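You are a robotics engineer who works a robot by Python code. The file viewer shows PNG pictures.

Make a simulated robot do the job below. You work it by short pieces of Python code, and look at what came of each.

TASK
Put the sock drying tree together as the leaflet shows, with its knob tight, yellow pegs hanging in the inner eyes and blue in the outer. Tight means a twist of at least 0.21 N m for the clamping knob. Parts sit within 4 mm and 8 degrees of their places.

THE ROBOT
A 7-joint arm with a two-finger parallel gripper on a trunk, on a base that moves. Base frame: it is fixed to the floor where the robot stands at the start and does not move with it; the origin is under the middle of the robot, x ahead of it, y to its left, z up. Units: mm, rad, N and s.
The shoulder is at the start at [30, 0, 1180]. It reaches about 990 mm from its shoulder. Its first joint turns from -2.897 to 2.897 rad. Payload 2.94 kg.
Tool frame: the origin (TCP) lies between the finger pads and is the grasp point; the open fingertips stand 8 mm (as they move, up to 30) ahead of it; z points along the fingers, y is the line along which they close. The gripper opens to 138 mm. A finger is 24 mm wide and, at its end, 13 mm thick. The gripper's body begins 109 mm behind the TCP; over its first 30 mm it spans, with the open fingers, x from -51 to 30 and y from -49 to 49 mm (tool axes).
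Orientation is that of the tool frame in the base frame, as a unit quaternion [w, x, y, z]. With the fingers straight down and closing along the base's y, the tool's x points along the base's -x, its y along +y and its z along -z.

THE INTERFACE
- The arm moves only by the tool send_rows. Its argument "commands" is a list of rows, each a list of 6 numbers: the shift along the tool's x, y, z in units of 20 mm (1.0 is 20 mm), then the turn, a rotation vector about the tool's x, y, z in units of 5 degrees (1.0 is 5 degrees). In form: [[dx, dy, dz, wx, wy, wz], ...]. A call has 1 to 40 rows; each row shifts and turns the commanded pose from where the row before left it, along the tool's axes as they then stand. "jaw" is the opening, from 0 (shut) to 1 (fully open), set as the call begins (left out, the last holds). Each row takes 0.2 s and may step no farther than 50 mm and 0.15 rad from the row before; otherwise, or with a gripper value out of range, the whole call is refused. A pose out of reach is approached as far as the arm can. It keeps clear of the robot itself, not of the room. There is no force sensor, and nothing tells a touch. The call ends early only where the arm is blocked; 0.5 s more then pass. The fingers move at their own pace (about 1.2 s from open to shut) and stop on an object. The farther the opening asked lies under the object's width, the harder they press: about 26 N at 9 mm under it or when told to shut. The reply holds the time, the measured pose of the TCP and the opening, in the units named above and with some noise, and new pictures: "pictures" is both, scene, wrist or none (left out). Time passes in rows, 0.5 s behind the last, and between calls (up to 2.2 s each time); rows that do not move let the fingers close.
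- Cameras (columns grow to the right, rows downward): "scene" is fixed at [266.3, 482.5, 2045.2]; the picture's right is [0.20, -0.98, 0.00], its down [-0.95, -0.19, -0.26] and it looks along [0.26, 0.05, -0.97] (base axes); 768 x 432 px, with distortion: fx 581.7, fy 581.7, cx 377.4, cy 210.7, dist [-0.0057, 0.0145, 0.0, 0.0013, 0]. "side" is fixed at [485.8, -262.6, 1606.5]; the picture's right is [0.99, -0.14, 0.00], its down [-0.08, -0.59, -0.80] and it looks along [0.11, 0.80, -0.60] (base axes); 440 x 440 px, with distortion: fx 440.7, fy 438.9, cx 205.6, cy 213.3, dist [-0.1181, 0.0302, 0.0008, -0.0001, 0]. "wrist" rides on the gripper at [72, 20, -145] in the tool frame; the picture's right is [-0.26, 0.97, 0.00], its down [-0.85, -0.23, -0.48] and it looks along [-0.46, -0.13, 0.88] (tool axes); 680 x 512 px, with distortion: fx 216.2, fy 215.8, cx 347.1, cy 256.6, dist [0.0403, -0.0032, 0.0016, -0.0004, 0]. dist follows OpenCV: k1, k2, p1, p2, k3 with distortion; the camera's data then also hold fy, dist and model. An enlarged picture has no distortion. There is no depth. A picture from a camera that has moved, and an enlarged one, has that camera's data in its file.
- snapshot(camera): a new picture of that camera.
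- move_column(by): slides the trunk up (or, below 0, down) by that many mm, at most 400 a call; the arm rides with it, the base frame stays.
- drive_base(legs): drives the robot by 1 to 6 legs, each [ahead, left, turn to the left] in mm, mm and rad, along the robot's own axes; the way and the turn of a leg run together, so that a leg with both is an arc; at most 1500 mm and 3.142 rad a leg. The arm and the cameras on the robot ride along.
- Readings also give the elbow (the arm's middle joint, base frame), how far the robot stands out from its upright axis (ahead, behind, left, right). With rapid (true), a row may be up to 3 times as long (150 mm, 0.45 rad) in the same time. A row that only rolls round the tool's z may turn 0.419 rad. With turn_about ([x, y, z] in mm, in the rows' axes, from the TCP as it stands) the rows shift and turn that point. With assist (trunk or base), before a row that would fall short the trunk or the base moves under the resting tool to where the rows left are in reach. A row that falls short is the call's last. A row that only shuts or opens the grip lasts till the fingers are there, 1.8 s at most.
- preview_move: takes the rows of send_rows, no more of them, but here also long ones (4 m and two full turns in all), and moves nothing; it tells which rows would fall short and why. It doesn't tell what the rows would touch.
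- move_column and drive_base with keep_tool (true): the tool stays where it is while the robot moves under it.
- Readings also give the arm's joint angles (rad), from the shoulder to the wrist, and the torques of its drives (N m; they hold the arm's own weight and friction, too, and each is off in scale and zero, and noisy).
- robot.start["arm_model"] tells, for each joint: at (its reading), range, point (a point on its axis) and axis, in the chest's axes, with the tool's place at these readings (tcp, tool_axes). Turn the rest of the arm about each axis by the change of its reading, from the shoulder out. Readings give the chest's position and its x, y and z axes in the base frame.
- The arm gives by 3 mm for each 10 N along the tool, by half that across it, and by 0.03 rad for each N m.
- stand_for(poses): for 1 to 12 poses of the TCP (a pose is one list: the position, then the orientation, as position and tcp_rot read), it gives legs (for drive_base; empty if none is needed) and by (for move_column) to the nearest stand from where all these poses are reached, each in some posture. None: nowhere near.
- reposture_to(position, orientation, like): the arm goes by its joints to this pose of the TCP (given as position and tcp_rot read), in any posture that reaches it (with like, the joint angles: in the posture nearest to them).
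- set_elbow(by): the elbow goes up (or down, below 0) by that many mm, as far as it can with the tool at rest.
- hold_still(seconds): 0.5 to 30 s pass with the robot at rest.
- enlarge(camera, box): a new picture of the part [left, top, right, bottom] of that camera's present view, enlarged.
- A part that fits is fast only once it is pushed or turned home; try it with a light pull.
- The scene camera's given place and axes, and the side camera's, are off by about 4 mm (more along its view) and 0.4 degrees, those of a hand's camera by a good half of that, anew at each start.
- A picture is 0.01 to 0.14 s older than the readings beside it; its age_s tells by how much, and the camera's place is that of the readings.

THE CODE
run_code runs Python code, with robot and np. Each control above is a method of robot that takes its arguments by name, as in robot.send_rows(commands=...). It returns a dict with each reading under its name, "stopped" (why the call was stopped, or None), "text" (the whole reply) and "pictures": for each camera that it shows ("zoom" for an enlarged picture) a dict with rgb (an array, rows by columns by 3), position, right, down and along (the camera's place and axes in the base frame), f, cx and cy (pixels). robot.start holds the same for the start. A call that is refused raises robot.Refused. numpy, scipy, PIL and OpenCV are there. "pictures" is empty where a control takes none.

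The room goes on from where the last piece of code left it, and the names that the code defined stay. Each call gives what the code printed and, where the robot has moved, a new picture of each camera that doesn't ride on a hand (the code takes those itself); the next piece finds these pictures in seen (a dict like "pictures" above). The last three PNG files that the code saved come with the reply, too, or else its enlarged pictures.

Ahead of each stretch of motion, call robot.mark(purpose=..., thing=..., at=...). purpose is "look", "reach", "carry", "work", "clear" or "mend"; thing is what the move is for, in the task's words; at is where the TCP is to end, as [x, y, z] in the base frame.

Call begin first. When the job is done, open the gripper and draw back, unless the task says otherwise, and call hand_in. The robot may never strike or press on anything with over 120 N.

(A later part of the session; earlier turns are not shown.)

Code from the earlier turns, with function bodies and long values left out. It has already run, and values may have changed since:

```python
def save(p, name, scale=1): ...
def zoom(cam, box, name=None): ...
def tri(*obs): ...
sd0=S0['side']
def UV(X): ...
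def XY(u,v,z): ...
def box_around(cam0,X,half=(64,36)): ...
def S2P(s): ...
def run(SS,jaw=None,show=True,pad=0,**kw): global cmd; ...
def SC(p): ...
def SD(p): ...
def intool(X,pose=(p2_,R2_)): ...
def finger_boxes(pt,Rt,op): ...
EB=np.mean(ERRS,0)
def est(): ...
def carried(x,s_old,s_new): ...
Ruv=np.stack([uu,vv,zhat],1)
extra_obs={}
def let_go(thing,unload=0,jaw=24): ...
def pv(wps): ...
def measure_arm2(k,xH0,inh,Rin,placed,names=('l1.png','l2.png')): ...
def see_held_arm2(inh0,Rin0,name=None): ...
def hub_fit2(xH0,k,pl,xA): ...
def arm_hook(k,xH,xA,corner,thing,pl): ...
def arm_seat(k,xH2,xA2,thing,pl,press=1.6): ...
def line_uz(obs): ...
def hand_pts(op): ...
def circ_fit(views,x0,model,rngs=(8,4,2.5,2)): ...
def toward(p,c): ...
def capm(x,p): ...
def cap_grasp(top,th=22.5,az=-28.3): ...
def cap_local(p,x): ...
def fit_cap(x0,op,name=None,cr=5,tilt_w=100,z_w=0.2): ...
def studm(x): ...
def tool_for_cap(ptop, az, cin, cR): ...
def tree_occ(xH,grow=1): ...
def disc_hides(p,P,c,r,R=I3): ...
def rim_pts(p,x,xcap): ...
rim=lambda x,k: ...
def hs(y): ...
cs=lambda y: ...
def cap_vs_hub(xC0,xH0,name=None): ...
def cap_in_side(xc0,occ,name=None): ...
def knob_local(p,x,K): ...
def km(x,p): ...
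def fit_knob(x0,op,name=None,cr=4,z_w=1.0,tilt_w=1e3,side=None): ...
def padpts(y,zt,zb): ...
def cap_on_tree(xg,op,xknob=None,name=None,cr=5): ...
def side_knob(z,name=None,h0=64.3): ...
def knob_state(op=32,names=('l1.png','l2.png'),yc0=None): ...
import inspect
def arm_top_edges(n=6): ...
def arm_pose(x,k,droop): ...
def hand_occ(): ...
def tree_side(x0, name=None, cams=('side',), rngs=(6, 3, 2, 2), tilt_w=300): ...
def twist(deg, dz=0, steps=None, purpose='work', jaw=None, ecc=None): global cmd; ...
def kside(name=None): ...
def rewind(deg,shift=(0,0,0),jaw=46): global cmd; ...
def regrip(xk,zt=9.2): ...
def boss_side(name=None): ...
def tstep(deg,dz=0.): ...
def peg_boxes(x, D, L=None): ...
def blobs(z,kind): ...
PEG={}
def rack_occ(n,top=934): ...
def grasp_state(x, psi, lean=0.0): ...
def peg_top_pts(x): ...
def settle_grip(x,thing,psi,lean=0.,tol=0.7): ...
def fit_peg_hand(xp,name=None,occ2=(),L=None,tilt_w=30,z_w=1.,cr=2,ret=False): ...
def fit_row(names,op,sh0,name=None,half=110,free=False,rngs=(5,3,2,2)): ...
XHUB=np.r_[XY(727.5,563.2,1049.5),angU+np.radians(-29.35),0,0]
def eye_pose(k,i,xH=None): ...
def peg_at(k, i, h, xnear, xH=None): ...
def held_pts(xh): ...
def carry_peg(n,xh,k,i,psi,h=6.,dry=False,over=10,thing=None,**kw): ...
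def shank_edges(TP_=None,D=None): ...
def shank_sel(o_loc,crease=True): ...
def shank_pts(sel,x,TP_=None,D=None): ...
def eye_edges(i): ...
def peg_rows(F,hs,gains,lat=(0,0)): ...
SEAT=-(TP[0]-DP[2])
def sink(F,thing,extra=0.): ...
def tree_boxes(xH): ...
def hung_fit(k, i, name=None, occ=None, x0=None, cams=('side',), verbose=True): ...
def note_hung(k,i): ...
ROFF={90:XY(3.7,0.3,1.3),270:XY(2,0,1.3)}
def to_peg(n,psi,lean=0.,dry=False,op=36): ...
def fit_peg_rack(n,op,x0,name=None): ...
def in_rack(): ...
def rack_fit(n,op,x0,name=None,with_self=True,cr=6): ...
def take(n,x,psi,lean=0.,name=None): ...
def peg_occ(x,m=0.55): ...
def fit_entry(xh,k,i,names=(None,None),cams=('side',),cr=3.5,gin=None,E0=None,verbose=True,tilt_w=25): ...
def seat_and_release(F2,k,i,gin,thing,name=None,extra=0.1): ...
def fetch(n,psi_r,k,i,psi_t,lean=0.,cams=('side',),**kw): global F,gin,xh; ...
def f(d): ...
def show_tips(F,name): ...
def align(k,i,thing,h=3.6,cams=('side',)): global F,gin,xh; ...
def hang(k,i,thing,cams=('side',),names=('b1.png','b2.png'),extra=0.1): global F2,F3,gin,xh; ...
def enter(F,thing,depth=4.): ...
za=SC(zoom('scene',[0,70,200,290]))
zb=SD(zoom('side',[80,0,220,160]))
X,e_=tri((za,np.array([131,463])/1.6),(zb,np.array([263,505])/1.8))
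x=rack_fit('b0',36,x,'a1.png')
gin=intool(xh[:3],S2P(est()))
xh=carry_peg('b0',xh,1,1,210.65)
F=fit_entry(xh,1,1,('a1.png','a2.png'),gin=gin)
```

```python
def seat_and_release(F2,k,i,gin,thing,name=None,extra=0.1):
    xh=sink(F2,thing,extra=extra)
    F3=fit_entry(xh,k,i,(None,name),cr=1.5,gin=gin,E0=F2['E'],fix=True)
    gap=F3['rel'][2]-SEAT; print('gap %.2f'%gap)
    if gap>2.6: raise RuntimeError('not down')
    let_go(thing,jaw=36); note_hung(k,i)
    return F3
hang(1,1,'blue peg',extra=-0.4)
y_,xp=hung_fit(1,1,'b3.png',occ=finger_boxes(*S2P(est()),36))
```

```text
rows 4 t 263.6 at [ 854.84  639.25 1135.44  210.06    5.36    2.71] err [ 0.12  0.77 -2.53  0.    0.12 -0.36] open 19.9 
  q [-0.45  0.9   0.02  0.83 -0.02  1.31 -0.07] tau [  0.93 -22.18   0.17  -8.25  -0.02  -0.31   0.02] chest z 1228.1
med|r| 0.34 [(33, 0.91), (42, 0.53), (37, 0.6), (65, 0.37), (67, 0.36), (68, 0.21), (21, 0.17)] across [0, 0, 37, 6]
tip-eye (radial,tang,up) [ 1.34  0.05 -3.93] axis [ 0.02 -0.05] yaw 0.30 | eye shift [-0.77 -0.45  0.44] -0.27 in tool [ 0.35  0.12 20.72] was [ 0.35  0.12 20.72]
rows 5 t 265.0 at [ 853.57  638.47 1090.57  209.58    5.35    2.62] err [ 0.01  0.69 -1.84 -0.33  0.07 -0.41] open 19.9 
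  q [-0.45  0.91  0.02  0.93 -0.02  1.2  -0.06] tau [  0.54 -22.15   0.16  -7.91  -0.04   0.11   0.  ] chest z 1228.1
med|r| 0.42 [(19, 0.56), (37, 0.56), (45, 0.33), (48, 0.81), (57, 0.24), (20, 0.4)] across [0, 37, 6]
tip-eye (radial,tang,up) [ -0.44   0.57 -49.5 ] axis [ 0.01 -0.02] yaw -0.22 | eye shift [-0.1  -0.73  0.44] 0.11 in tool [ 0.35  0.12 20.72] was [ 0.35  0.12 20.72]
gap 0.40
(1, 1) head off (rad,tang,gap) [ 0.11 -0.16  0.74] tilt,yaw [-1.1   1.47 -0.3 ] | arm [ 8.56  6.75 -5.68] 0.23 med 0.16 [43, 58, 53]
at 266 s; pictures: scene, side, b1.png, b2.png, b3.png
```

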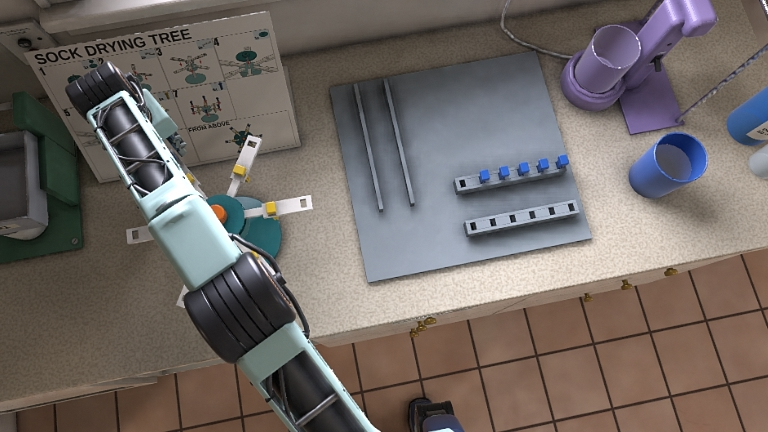

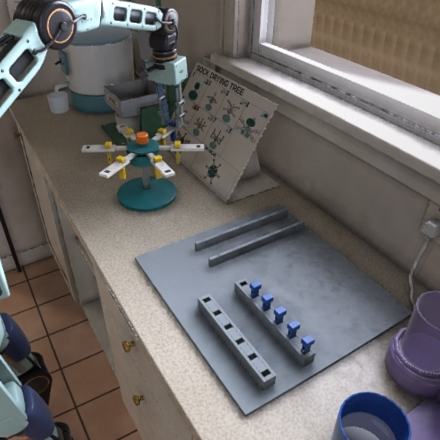

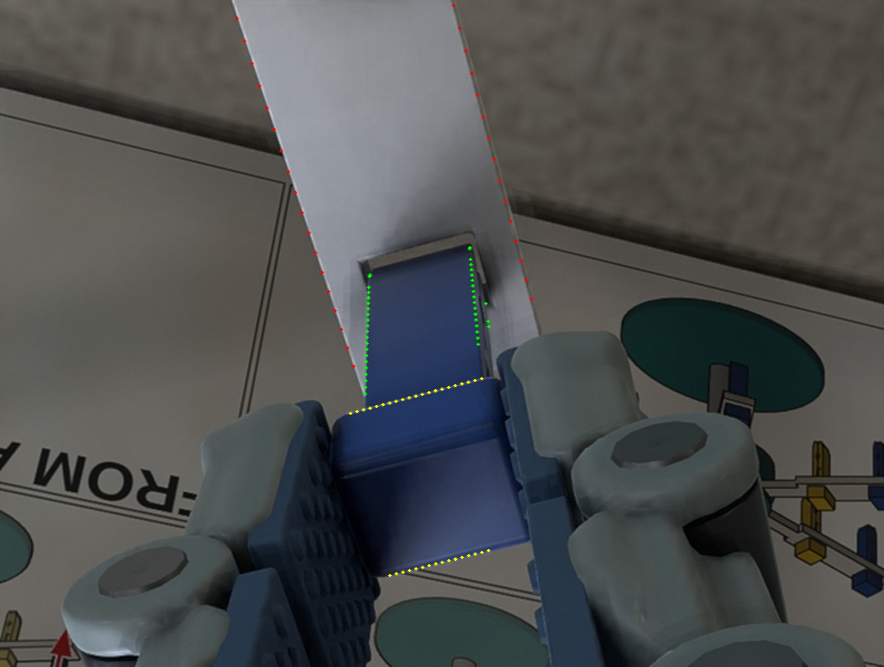

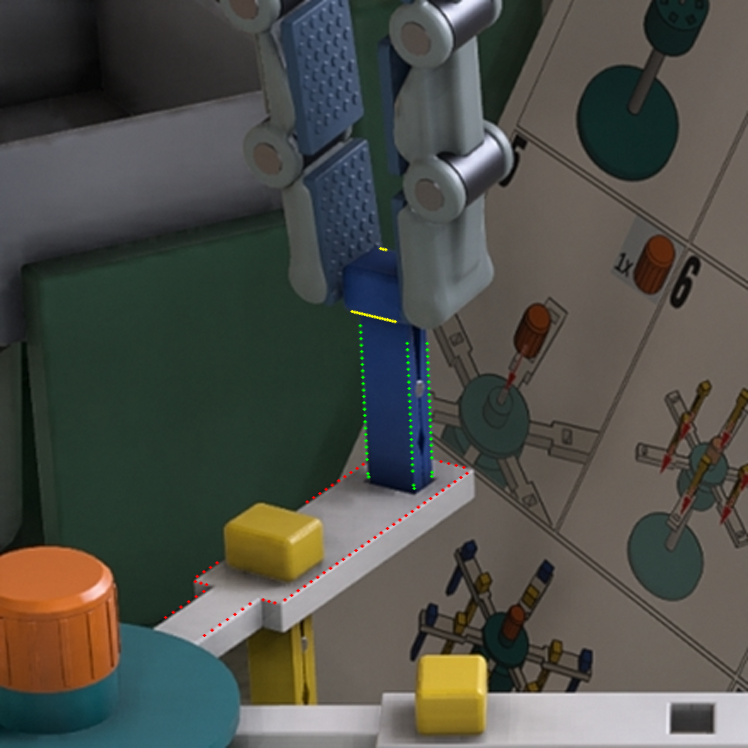

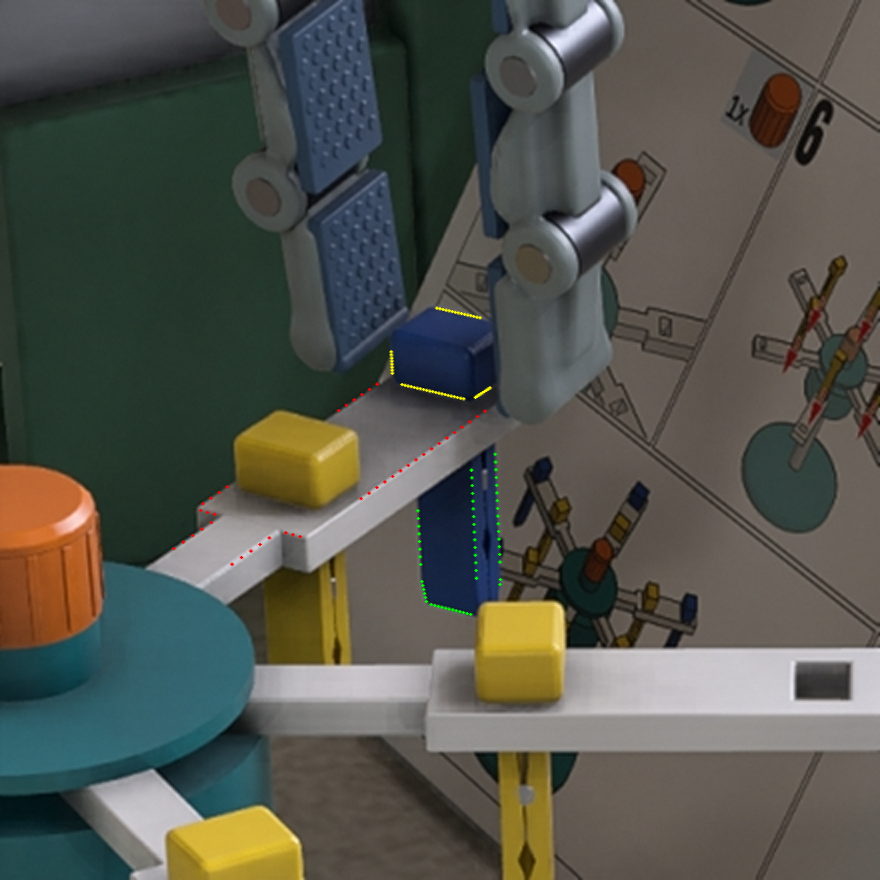

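```python
fetch('b1',270,4,1,210.65)
```

```text
rows 18 clear [('peg_b1', (7.1, 16)), ('placed1_1', (7.6, 0)), ('hang11', (8.0, 0)), ('peg_b2', (21.8, 17))]
rows 19 t 270.0 at [749.88  64.72 990.22 270.12   0.2    0.07] err [-1.91 -0.03 -1.49 -0.38  0.2   0.03] open 36.2 
  q [ 0.59  0.81  0.14  1.44 -0.13  0.9  -1.99] tau [  0.14 -20.37   0.36  -6.27  -0.01  -0.1    0.09] chest z 1227.7
n 367 med|r| 0.27 frac<0.6: 0.69
b1 off [ 2.06 -0.01  0.25] yaw 0.35 in tool [ 1.05  1.89 20.39]
rows 1 t 271.3 at [748.34  64.9  988.93 270.51   0.32   0.13] err [-1.57  1.2  -2.6  -0.16  0.31  0.09] open 20.2 
  q [ 0.59  0.81  0.14  1.44 -0.13  0.9  -2.  ] tau [ -0.04 -20.56   0.85  -7.12  -0.07  -0.02   0.03] chest z 1227.7
corr [-1.88 -1.05 -0.18  0.17]
n 199 med|r| 0.31 frac<0.6: 0.65
b1 off [2.06 0.11 1.46] yaw 0.03 in tool [-0.1   0.01 18.99]
rows 16 clear [('placed4_1', (5.7, 15)), ('counter', (8.5, 0)), ('peg_b2', (19.6, 0)), ('hang40', (43.9, 15))]
rows 17 t 275.0 at [ 600.54  489.11 1141.98  210.52   -0.12   -0.05] err [-0.25  1.19 -3.82 -0.33 -0.01 -0.25] open 20.2 
  q [-0.14  0.13  0.28  2.03 -0.04  0.99 -0.1 ] tau [ -0.29 -10.82   0.36  -7.09  -0.11   0.05   0.05] chest z 1227.6
med|r| 0.22 [(53, 0.49), (50, 0.12), (38, 0.11), (57, 0.26), (112, 0.44), (90, 0.14), (14, 0.1)] across [22, 14, 38, 22]
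tip-eye (radial,tang,up) [-0.08 -1.89  5.46] axis [-0.58  0.37] yaw -0.23 | eye shift [ 0.15 -1.66  0.51] 0.47 in tool [-0.08  0.1  19.02] was [-0.1   0.1  18.99]
at 275 s; pictures: scene, side, a1.png, a2.png
```

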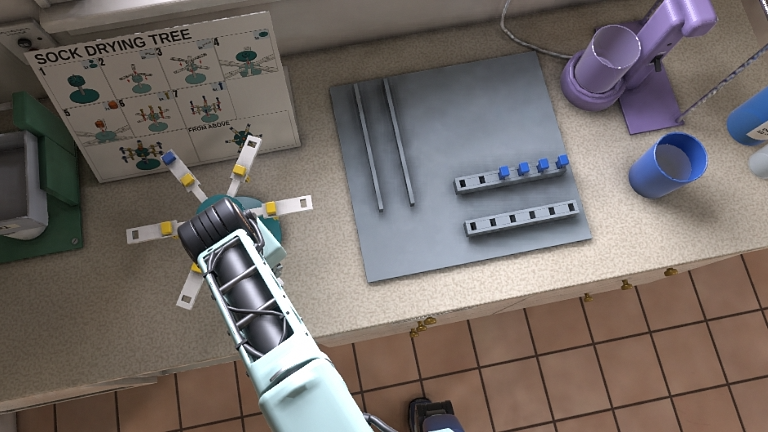

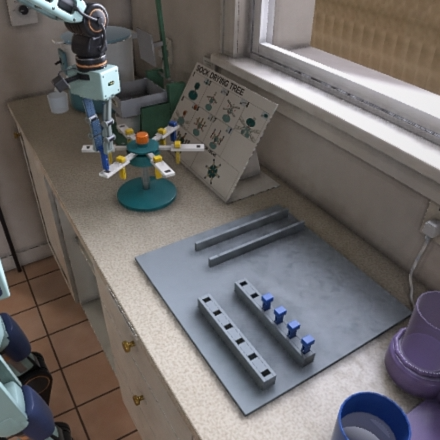

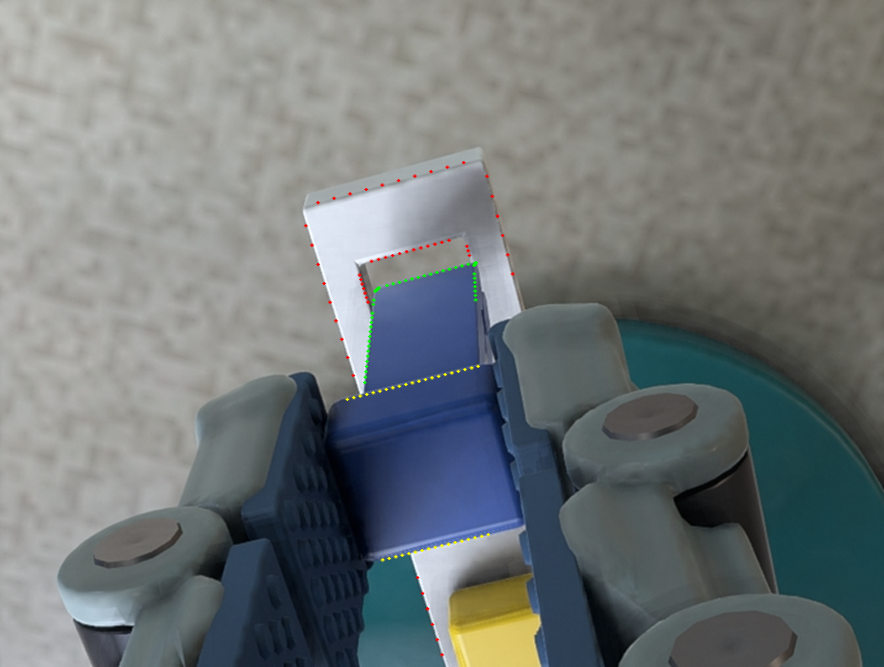

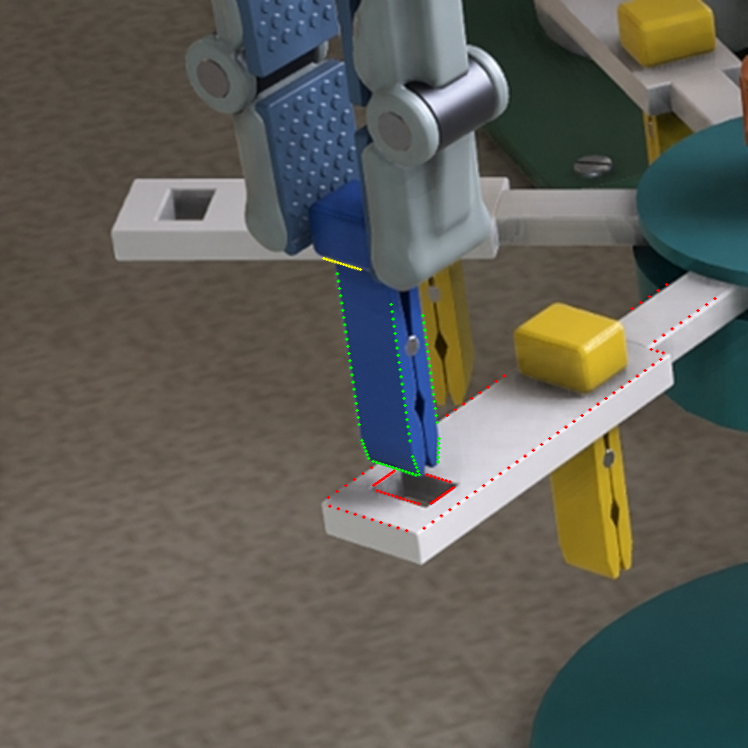

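```python
hang(4,1,'blue peg',extra=-0.4,names=(None,'b2.png'))
y_,xp=hung_fit(4,1,'b3.png',occ=finger_boxes(*S2P(est()),36))
```

```text
med|r| 0.18 [(48, 0.45), (50, 0.18), (38, 0.06), (59, 0.3), (100, 0.38), (90, 0.14), (15, 0.1)] across [17, 14, 38, 24]
tip-eye (radial,tang,up) [0.98 0.15 3.13] axis [-0.18  0.09] yaw -0.46 | eye shift [ 0.85 -1.01  0.97] 0.63 in tool [-0.1   0.12 19.03] was [-0.08  0.1  19.02]
rows 4 t 276.7 at [ 601.79  488.31 1136.1   211.07    0.44   -0.04] err [ 0.33  1.4  -1.22 -0.33 -0.15 -0.24] open 20.2 
  q [-0.14  0.13  0.28  2.05 -0.05  0.95 -0.11] tau [  0.25 -10.63   0.1   -6.75  -0.08  -0.03   0.03] chest z 1227.6
med|r| 0.19 [(29, 0.18), (29, 0.13), (38, 0.05), (35, 0.22), (68, 0.39), (67, 0.14), (15, 0.22)] across [9, 0, 38, 10]
tip-eye (radial,tang,up) [-0.22  0.38 -2.87] axis [-0.04  0.02] yaw 0.23 | eye shift [ 0.46 -0.8   0.34] 0.31 in tool [-0.09  0.11 19.03] was [-0.1   0.12 19.03]
rows 5 t 278.2 at [ 600.9   486.55 1087.18  210.94    0.96    0.24] err [-0.15 -0.57 -3.52 -0.34  0.34  0.04] open 20.2 
  q [-0.14  0.2   0.27  2.13 -0.08  0.81 -0.08] tau [ -0.16 -11.43   0.56  -5.46  -0.08   0.66   0.04] chest z 1227.6
med|r| 0.24 [(12, 0.5), (38, 0.84), (26, 0.09), (38, 0.37), (75, 0.19), (15, 0.1)] across [7, 38, 7]
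tip-eye (radial,tang,up) [  1.12   0.74 -50.04] axis [-0.02  0.01] yaw 0.14 | eye shift [1.01 0.38 0.87] 0.28 in tool [-0.05  0.12 19.03] was [-0.1   0.12 19.03]
gap -0.14
(4, 1) head off (rad,tang,gap) [-0.02 -0.2  -0.48] tilt,yaw [ 0.44 -0.51  0.26] | arm [-0.06 -0.02 -0.41] 0.49 med 0.15 [40, 78, 63]
at 279 s; pictures: scene, side, a2.png, b2.png, b3.png
```

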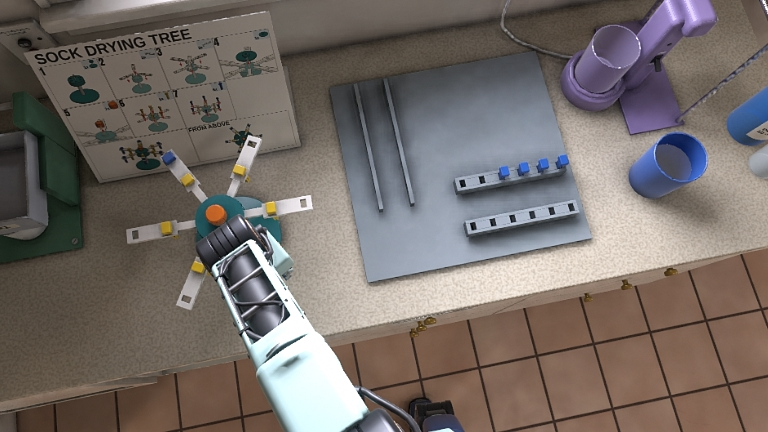

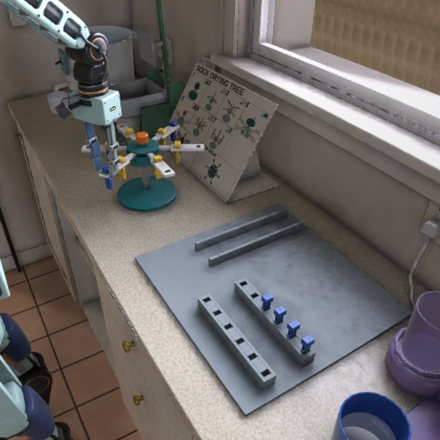

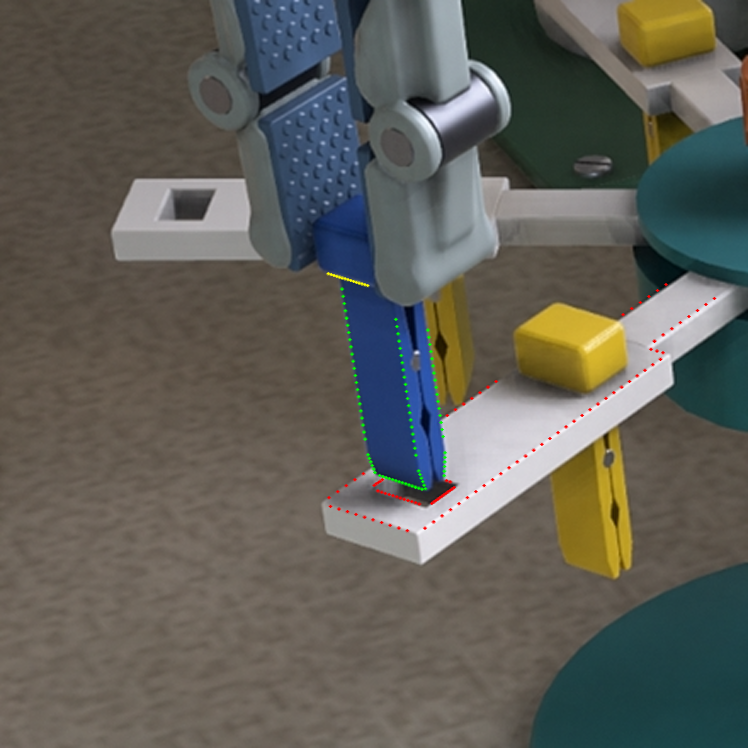

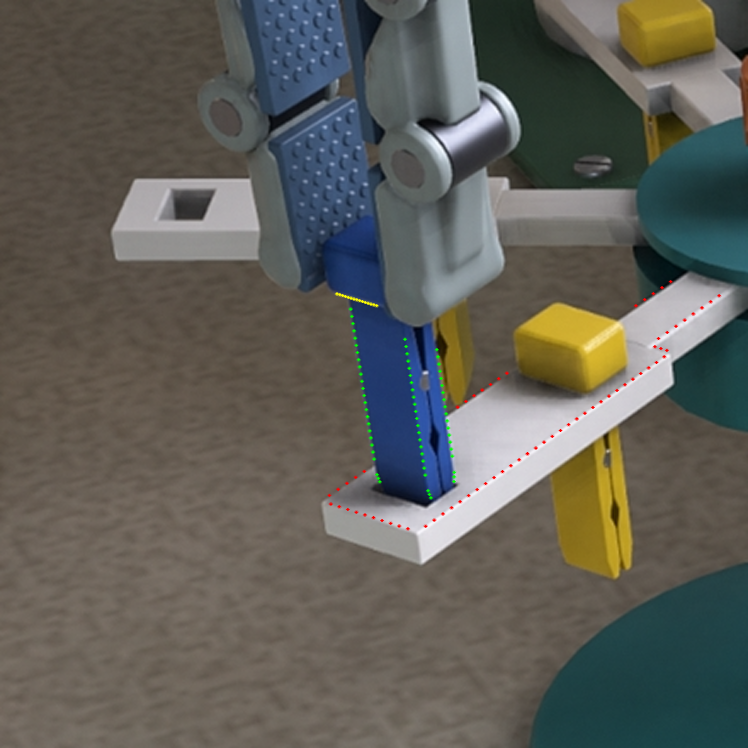

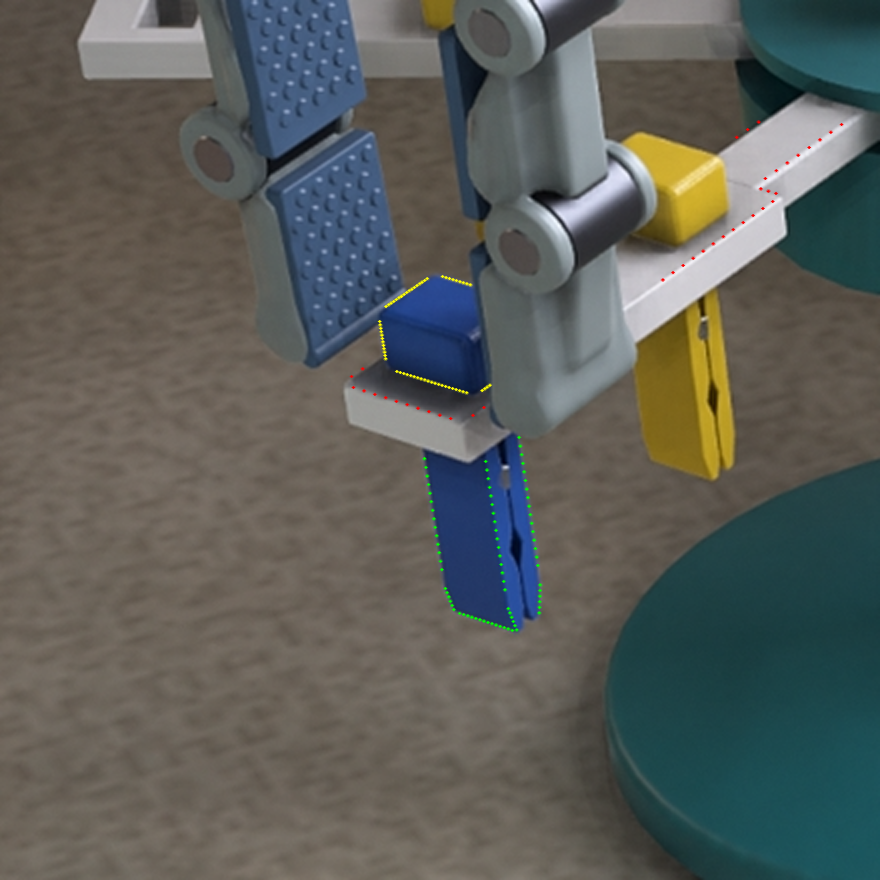

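```python
ROFF[90]=XY(3.3,0.5,1.8)
for n in in_rack(): 
    c,R,h=extra_obs['peg_'+n]; extra_obs['peg_'+n]=(PEG[n][:3]+XY(3,0.5,1.5)-[0,0,17],R,h)
XHUB[2]=1049.7
fetch('b2',90,2,1,90.65)
```

```text
rows 20 clear [('placed4_1', (6.0, 0)), ('hang41', (7.1, 0)), ('peg_b2', (7.9, 18)), ('peg_b3', (21.8, 19))]
rows 21 t 283.4 at [749.74  23.36 989.7   90.41  -0.1   -0.17] err [-1.77 -0.59 -3.37 -0.09 -0.1  -0.21] open 35.8 
  q [ 0.37  0.88 -0.29  1.33  0.27  0.97  0.84] tau [  0.66 -20.35  -2.01  -6.74   0.     0.11   0.  ] chest z 1227.6
n 464 med|r| 0.37 frac<0.6: 0.65
b2 off [2.2  1.48 1.69] yaw -0.05 in tool [ 0.98 -1.1  20.31]
rows 1 t 284.7 at [748.5   24.87 989.29  90.45  -0.11  -0.24] err [-1.9  -0.06 -3.67 -0.02 -0.12 -0.28] open 19.9 
  q [ 0.37  0.87 -0.29  1.34  0.27  0.96  0.84] tau [ -0.02 -20.84  -2.14  -6.69  -0.05   0.     0.  ] chest z 1227.6
corr [-1.1   0.98 -0.11 -0.03]
n 143 med|r| 0.22 frac<0.6: 0.86
b2 off [3.   0.66 1.49] yaw -0.38 in tool [-0.84  0.79 20.4 ]
rows 21 clear [('placed2_1', (5.7, 20)), ('counter', (8.8, 0)), ('knob', (10.9, 14)), ('stud', (19.7, 14))]
rows 22 t 289.5 at [ 723.81  712.89 1143.56   90.66    0.07   -0.02] err [-2.71  0.12 -4.06 -0.39  0.06 -0.06] open 19.9 
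  q [-0.74  0.73 -0.14  1.11  0.1   1.31  2.16] tau [  0.47 -20.6   -0.62  -7.37   0.     0.02  -0.03] chest z 1227.6
med|r| 0.18 [(51, 0.74), (50, 0.16), (37, 0.18), (50, 0.46), (110, 0.15), (92, 0.15), (33, 0.12)] across [22, 14, 37, 21]
tip-eye (radial,tang,up) [1.28 0.54 5.73] axis [-0.31  0.33] yaw 0.26 | eye shift [ 0.74 -0.79  0.33] -0.11 in tool [-0.7  -0.06 20.34] was [-0.84  0.1  20.4 ]
at 290 s; pictures: scene, side, a1.png, a2.png
```

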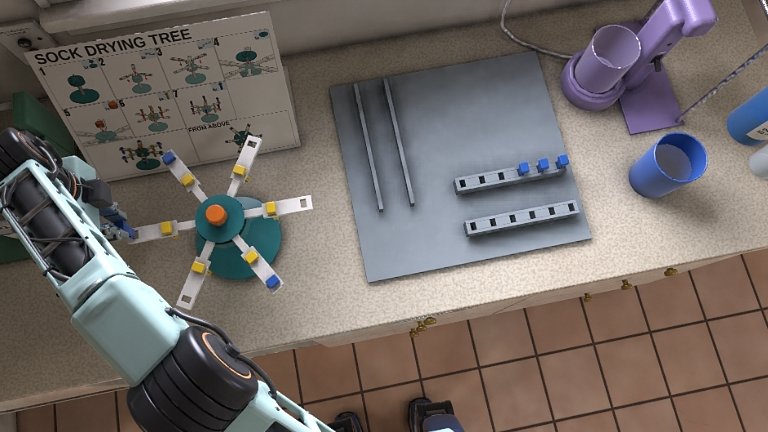

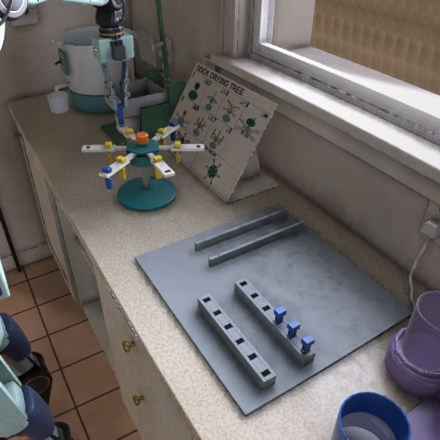

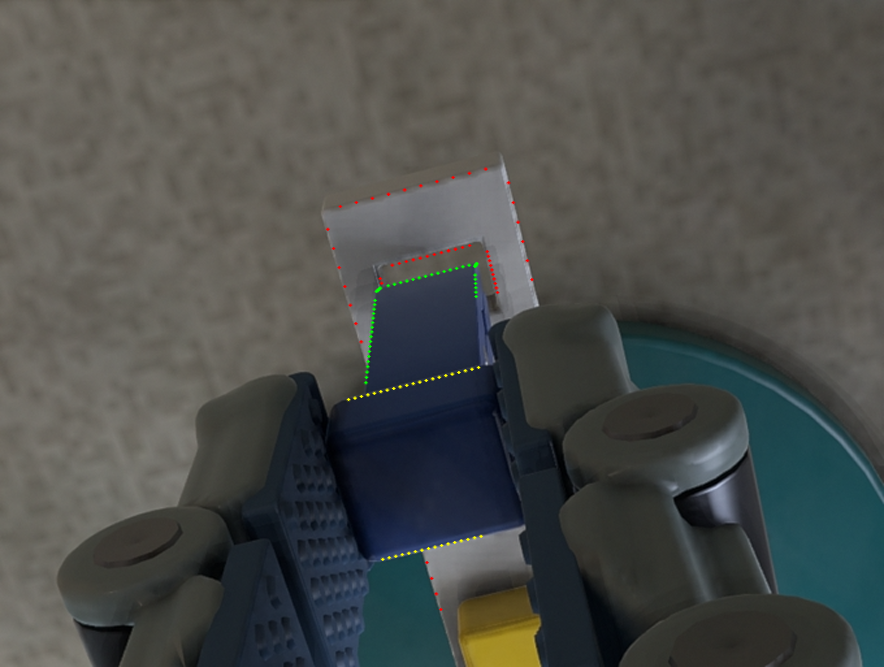

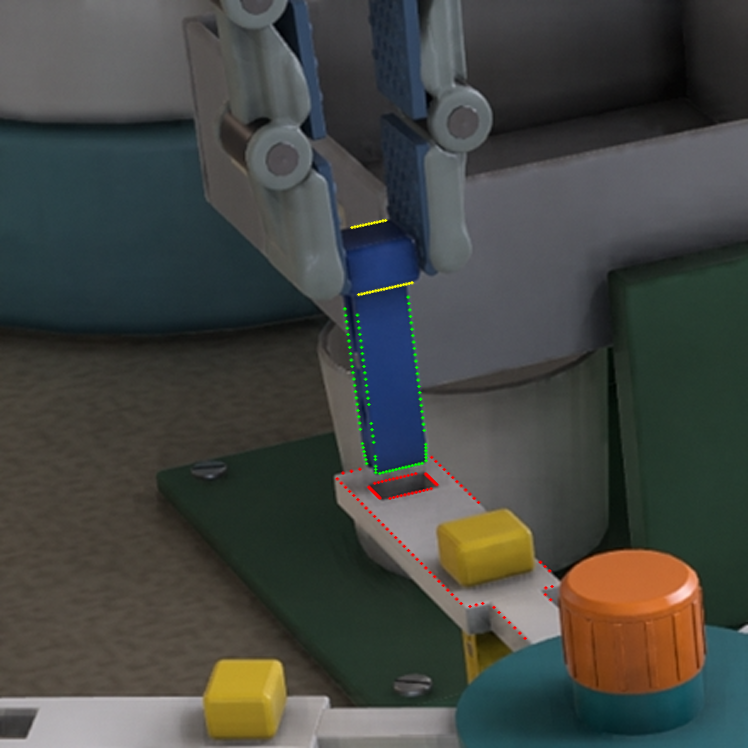

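```python
def enter(F,thing,depth=4.):
    h0=F['rel'][2]; lat=np.hypot(*F['rel'][:2])
    hs=[max(min(h0-2.5,3.5),min(2.2,h0)),0.3,-depth*0.6,-depth] if lat>0.6 else [max(min(h0-4,2.0),1.0),-depth*0.5,-depth]
    SS=peg_rows(F,hs,[0.8]*len(hs),lat=(np.clip(0.4*F['rel'][0],-0.4,0.4),0)); e=est()
    robot.mark(purpose='carry',thing=thing,at=[float(v) for v in S2P(SS[-1]+EB)[0]])
    run(SS); return carried(F['x'],e,est())
hang(2,1,'blue peg',extra=-0.6,names=(None,None))
y_,xp=hung_fit(2,1,'b3.png',occ=finger_boxes(*S2P(est()),36))
fetch('b3',90,3,1,150.65)
```

```text
rows 4 t 290.6 at [ 725.35  712.2  1134.08   90.8    -0.02   -0.02] err [-2.1  -0.05 -4.3  -0.04  0.24  0.2 ] open 19.9 
  q [-0.73  0.74 -0.14  1.12  0.1   1.29  2.15] tau [  0.26 -20.38  -1.17  -8.16  -0.03   0.     0.01] chest z 1227.6
med|r| 0.23 [(30, 1.03), (26, 0.2), (37, 0.11), (38, 0.55), (62, 0.35), (64, 0.2), (33, 0.21)] across [10, 0, 37, 13]
tip-eye (radial,tang,up) [ 1.06 -0.65 -3.19] axis [-0.07  0.06] yaw 0.36 | eye shift [ 0.07 -1.45  0.02] -0.42 in tool [-0.7  -0.06 20.34] was [-0.7  -0.06 20.34]
rows 5 t 292.0 at [ 725.58  711.45 1087.82   90.39    0.08   -0.54] err [-1.27  0.21 -4.45 -0.27  0.37 -0.3 ] open 19.9 
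  q [-0.74  0.78 -0.14  1.18  0.1   1.2   2.16] tau [  1.1  -20.67  -2.08  -6.54  -0.4    0.5    0.06] chest z 1227.6
med|r| 0.23 [(14, 0.3), (37, 0.78), (27, 0.14), (42, 0.28), (54, 0.19), (33, 0.19)] across [10, 37, 10]
tip-eye (radial,tang,up) [  0.13  -0.35 -48.89] axis [-0.03  0.03] yaw -0.16 | eye shift [-0.27 -1.45 -0.4 ] -0.08 in tool [-0.56 -0.06 20.35] was [-0.7  -0.06 20.34]
gap 1.01
(2, 1) head off (rad,tang,gap) [0.02 0.21 0.6 ] tilt,yaw [0.13 0.58 0.05] | arm [-1.28  0.26 -0.05] -0.05 med 0.19 [44, 58, 88]
rows 22 clear [('peg_b3', (7.8, 20)), ('placed2_1', (7.9, 0)), ('hang21', (8.2, 0)), ('knob', (21.8, 5))]
rows 23 t 297.9 at [745.84 -17.47 988.69  90.42  -0.04  -0.25] err [-5.3  -1.97 -4.32 -0.08 -0.04 -0.29] open 36.0 
  q [ 0.46  0.93 -0.27  1.23  0.25  1.02  0.81] tau [  0.15 -22.32  -1.93  -6.69  -0.01  -0.11   0.03] chest z 1228.1
n 412 med|r| 0.30 frac<0.6: 0.73
b3 off [4.92 1.79 1.87] yaw -0.14 in tool [ 0.67  2.28 20.06]
rows 1 t 299.2 at [750.14 -15.21 989.78  90.48  -0.06  -0.24] err [-3.28 -0.42 -3.36  0.05 -0.06 -0.28] open 20.1 
  q [ 0.46  0.93 -0.27  1.22  0.25  1.02  0.81] tau [  0.43 -22.07  -2.24  -6.75   0.     0.01   0.03] chest z 1228.1
corr [ 2.28  0.7   0.14 -0.07]
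n 121 med|r| 0.16 frac<0.6: 0.98
b3 off [4.21 0.35 0.24] yaw -0.60 in tool [-1.44 -0.72 21.83]
rows 20 clear [('placed3_1', (5.8, 19)), ('counter', (7.5, 0)), ('hang40', (10.3, 14)), ('hang41', (18.1, 13))]
rows 21 t 303.8 at [ 595.77  636.09 1144.66  151.02    0.28    0.18] err [-1.96 -0.87 -4.39 -0.2   0.08  0.12] open 20.1 
  q [-0.54  0.3   0.2   1.79 -0.07  1.05  1.26] tau [ -0.43 -13.98   0.51  -7.2   -0.12  -0.07   0.02] chest z 1228.1
med|r| 0.19 [(52, 0.24), (38, 0.12), (37, 0.13), (58, 0.28), (114, 0.27), (90, 0.15)] across [22, 14, 37, 24]
tip-eye (radial,tang,up) [2.25 0.96 7.31] axis [-0.15 -1.19] yaw 0.50 | eye shift [ 1.57 -1.27 -1.21] 0.05 in tool [-1.34  0.09 21.74] was [-1.44  0.1  21.83]
at 304 s; pictures: scene, side, b3.png, a1.png, a2.png
```

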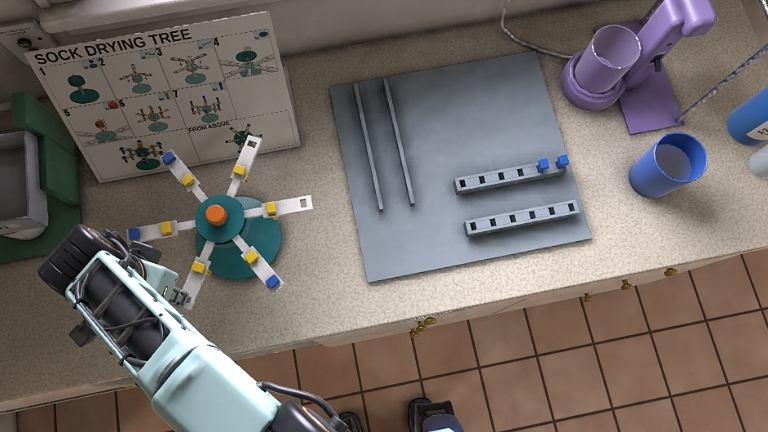

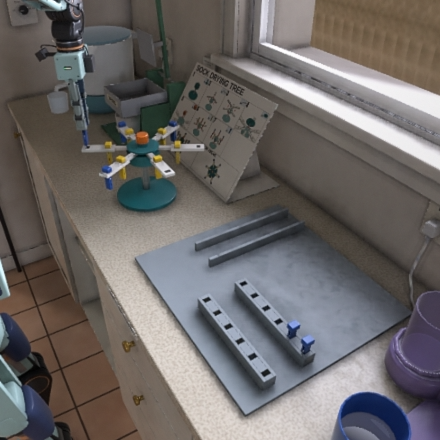

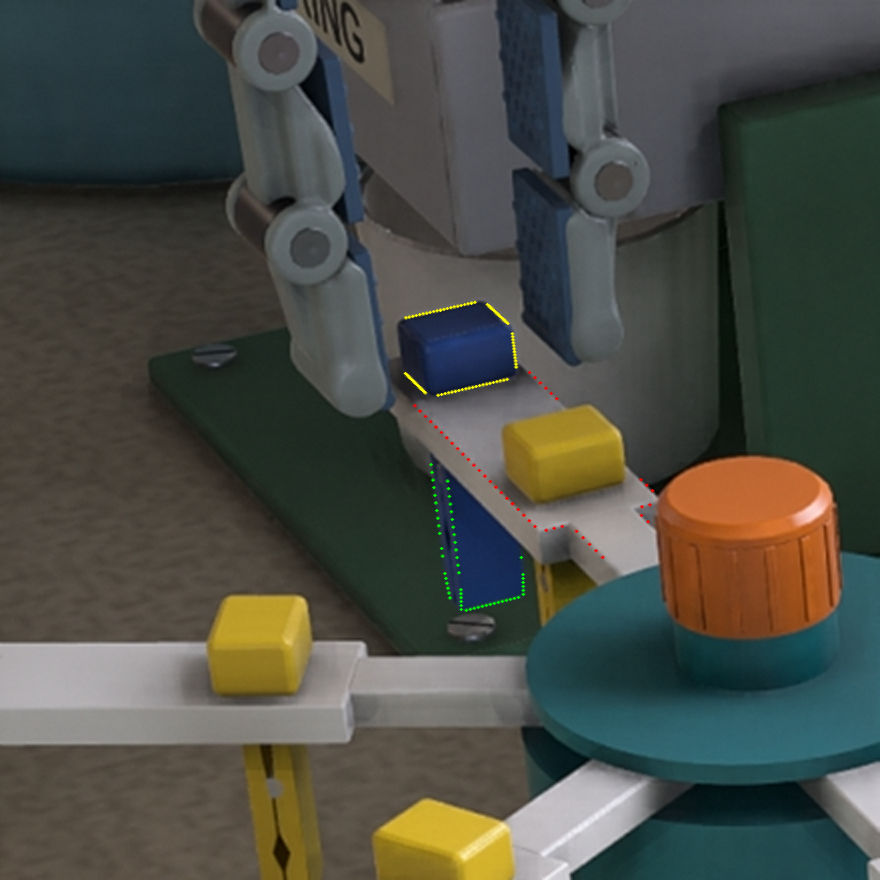

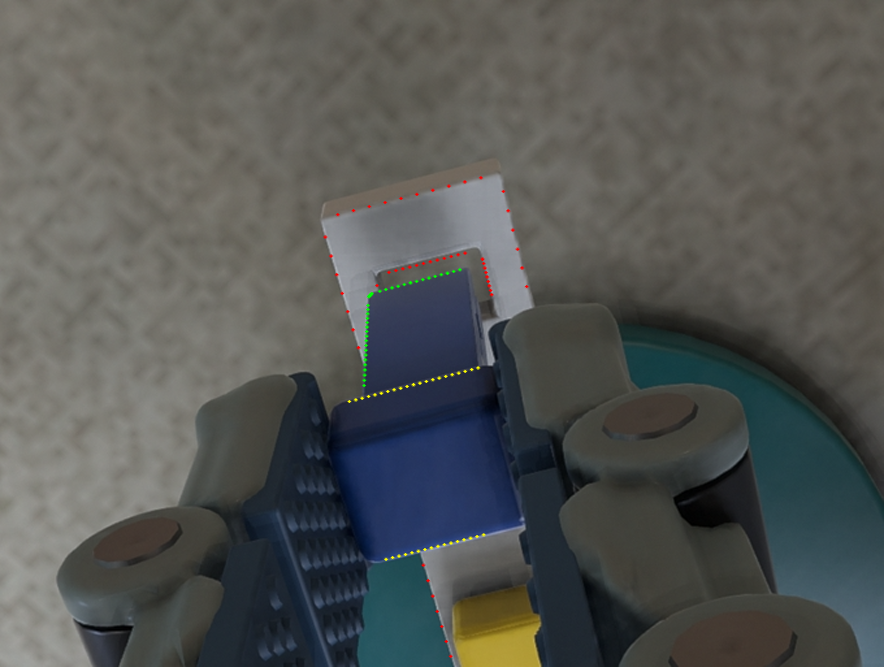

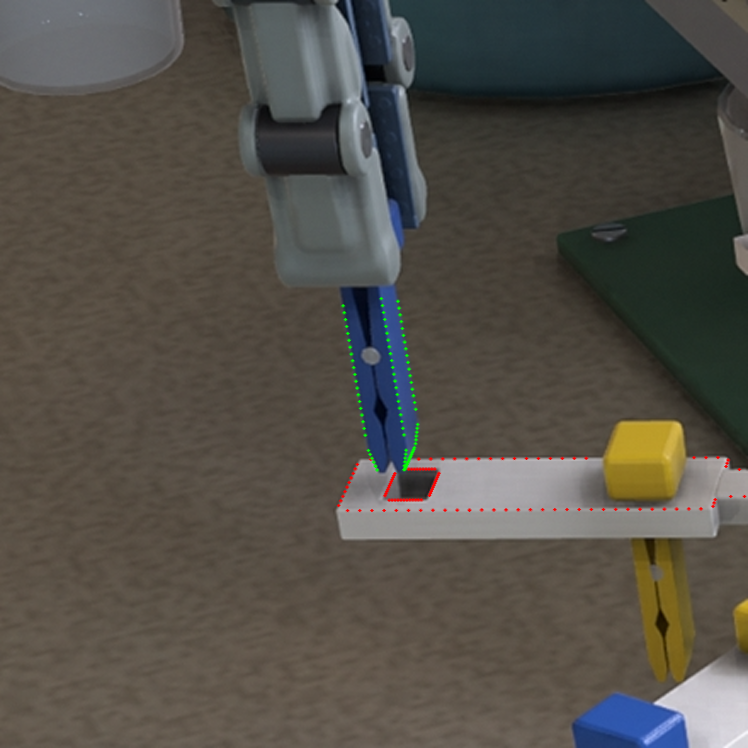

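```python
def enter(F,thing,depth=4.):
    h0=F['rel'][2]; lat=np.hypot(*F['rel'][:2])
    hs=[max(min(h0-2.5,3.5),min(2.2,h0)),0.3,-depth*0.6,-depth] if lat>0.6 else [max(min(h0-4,2.0),1.0),-depth*0.5,-depth]
    SS=peg_rows(F,hs,[0.8]*len(hs),lat=(np.clip(0.2*F['rel'][0],-0.2,0.2),0)); e=est()
    robot.mark(purpose='carry',thing=thing,at=[float(v) for v in S2P(SS[-1]+EB)[0]])
    run(SS); return carried(F['x'],e,est())
hang(3,1,'blue peg',extra=-0.5,names=(None,None))
y_,xp=hung_fit(3,1,'b3.png',occ=finger_boxes(*S2P(est()),36))
fetch('b4',90,0,1,150.65)
```

```text
med|r| 0.19 [(44, 0.34), (52, 0.22), (38, 0.15), (68, 0.19), (101, 0.5), (88, 0.16), (12, 0.1)] across [12, 14, 38, 24]
tip-eye (radial,tang,up) [-1.03 -1.43  2.69] axis [-0.04  0.32] yaw -0.16 | eye shift [ 0.1  -1.76 -0.28] 0.19 in tool [-1.33 -0.23 21.72] was [-1.34  0.09 21.74]
Traceback (most recent call last):
  File "code153", line 8, in <module>
    hang(3,1,'blue peg',extra=-0.5,names=(None,None))
    ~~~~^^^^^^^^^^^^^^^^^^^^^^^^^^^^^^^^^^^^^^^^^^^^^
  File "code144", line 16, in hang
    if F['med']>0.5 or F['nac'][0]<6 or not 1.2<F['rel'][2]<11 or np.hypot(*F['rel'][:2])>1.7: raise RuntimeError('fit doubtful')
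                                                                                               ^^^^^^^^^^^^^^^^^^^^^^^^^^^^^^^^^^
RuntimeError: fit doubtful
at 305 s; pictures: scene, side, a1.png, a2.png
```

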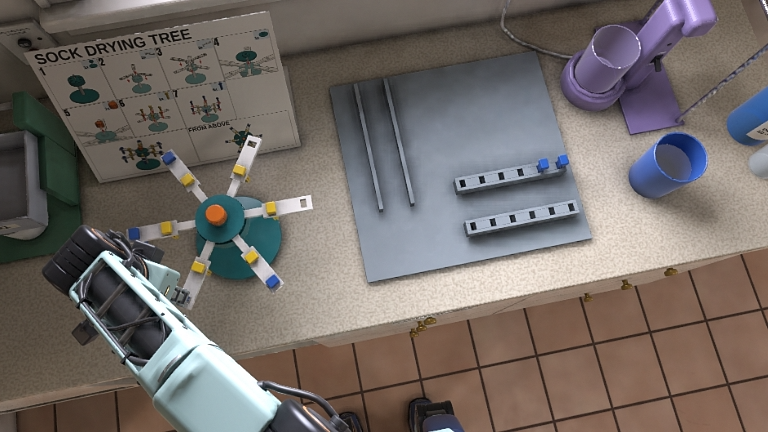

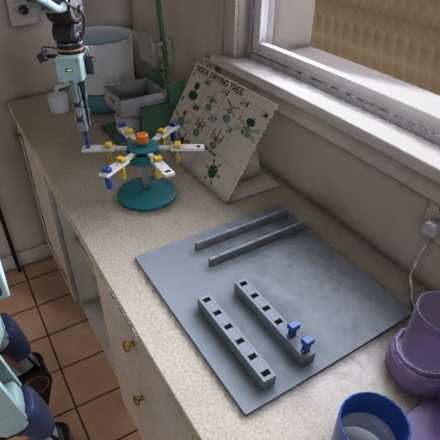

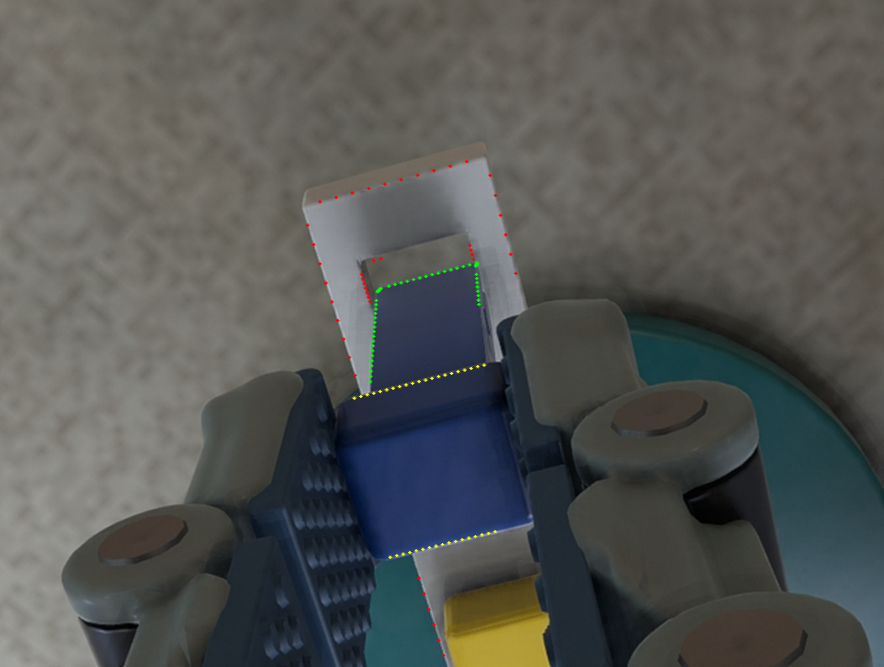

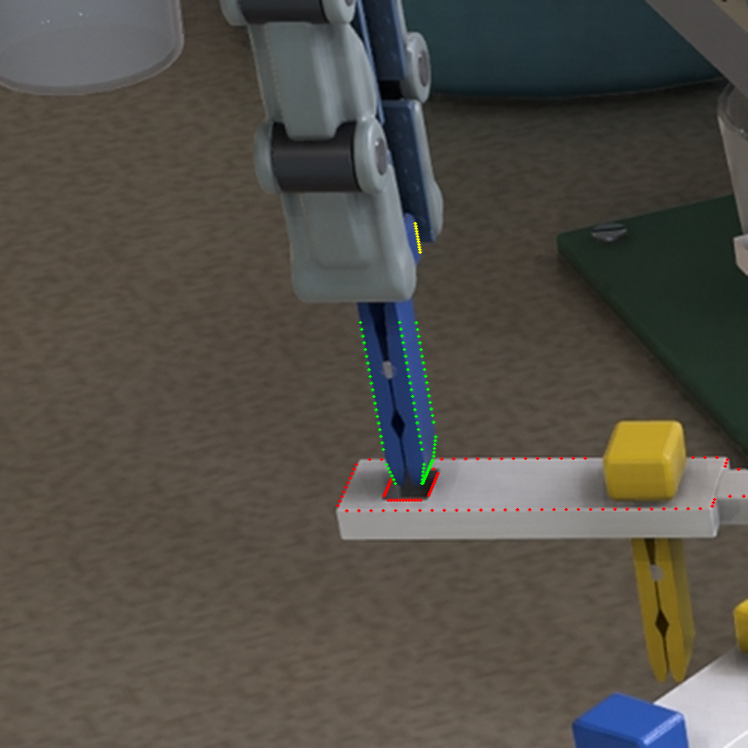

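```python
def align(k,i,thing,h=3.6,cams=('side',),gain=0.8):
    global F,xh,gin
    gin=intool(F['x'][:3],S2P(est())); h0=F['rel'][2]
    SS=peg_rows(F,[(h0+h)/2,h] if h0-h>3 else [h],[0.7,0.7],lat=F['rel'][:2]*(1-gain)); e=est()
    robot.mark(purpose='carry',thing=thing,at=[float(v) for v in S2P(SS[-1]+EB)[0]])
    run(SS,show=False); xh=carried(F['x'],e,est())
    F=fit_entry(xh,k,i,('a1.png','a2.png'),cr=1.8,gin=gin,E0=F['E'],cams=cams,zw_=10,tilt_w=100)
align(3,1,'blue peg',h=2.4,gain=0.75)
```

```text
med|r| 0.18 [(47, 0.29), (51, 0.21), (38, 0.12), (55, 0.27), (98, 0.37), (89, 0.14), (12, 0.1)] across [21, 14, 38, 25]
tip-eye (radial,tang,up) [ 0.16 -0.6   2.35] axis [-0.05  0.07] yaw -0.11 | eye shift [ 0.31 -2.15 -0.22] 0.30 in tool [-1.34 -0.21 21.71] was [-1.33 -0.23 21.72]
at 305 s; pictures: scene, side, a1.png, a2.png
```

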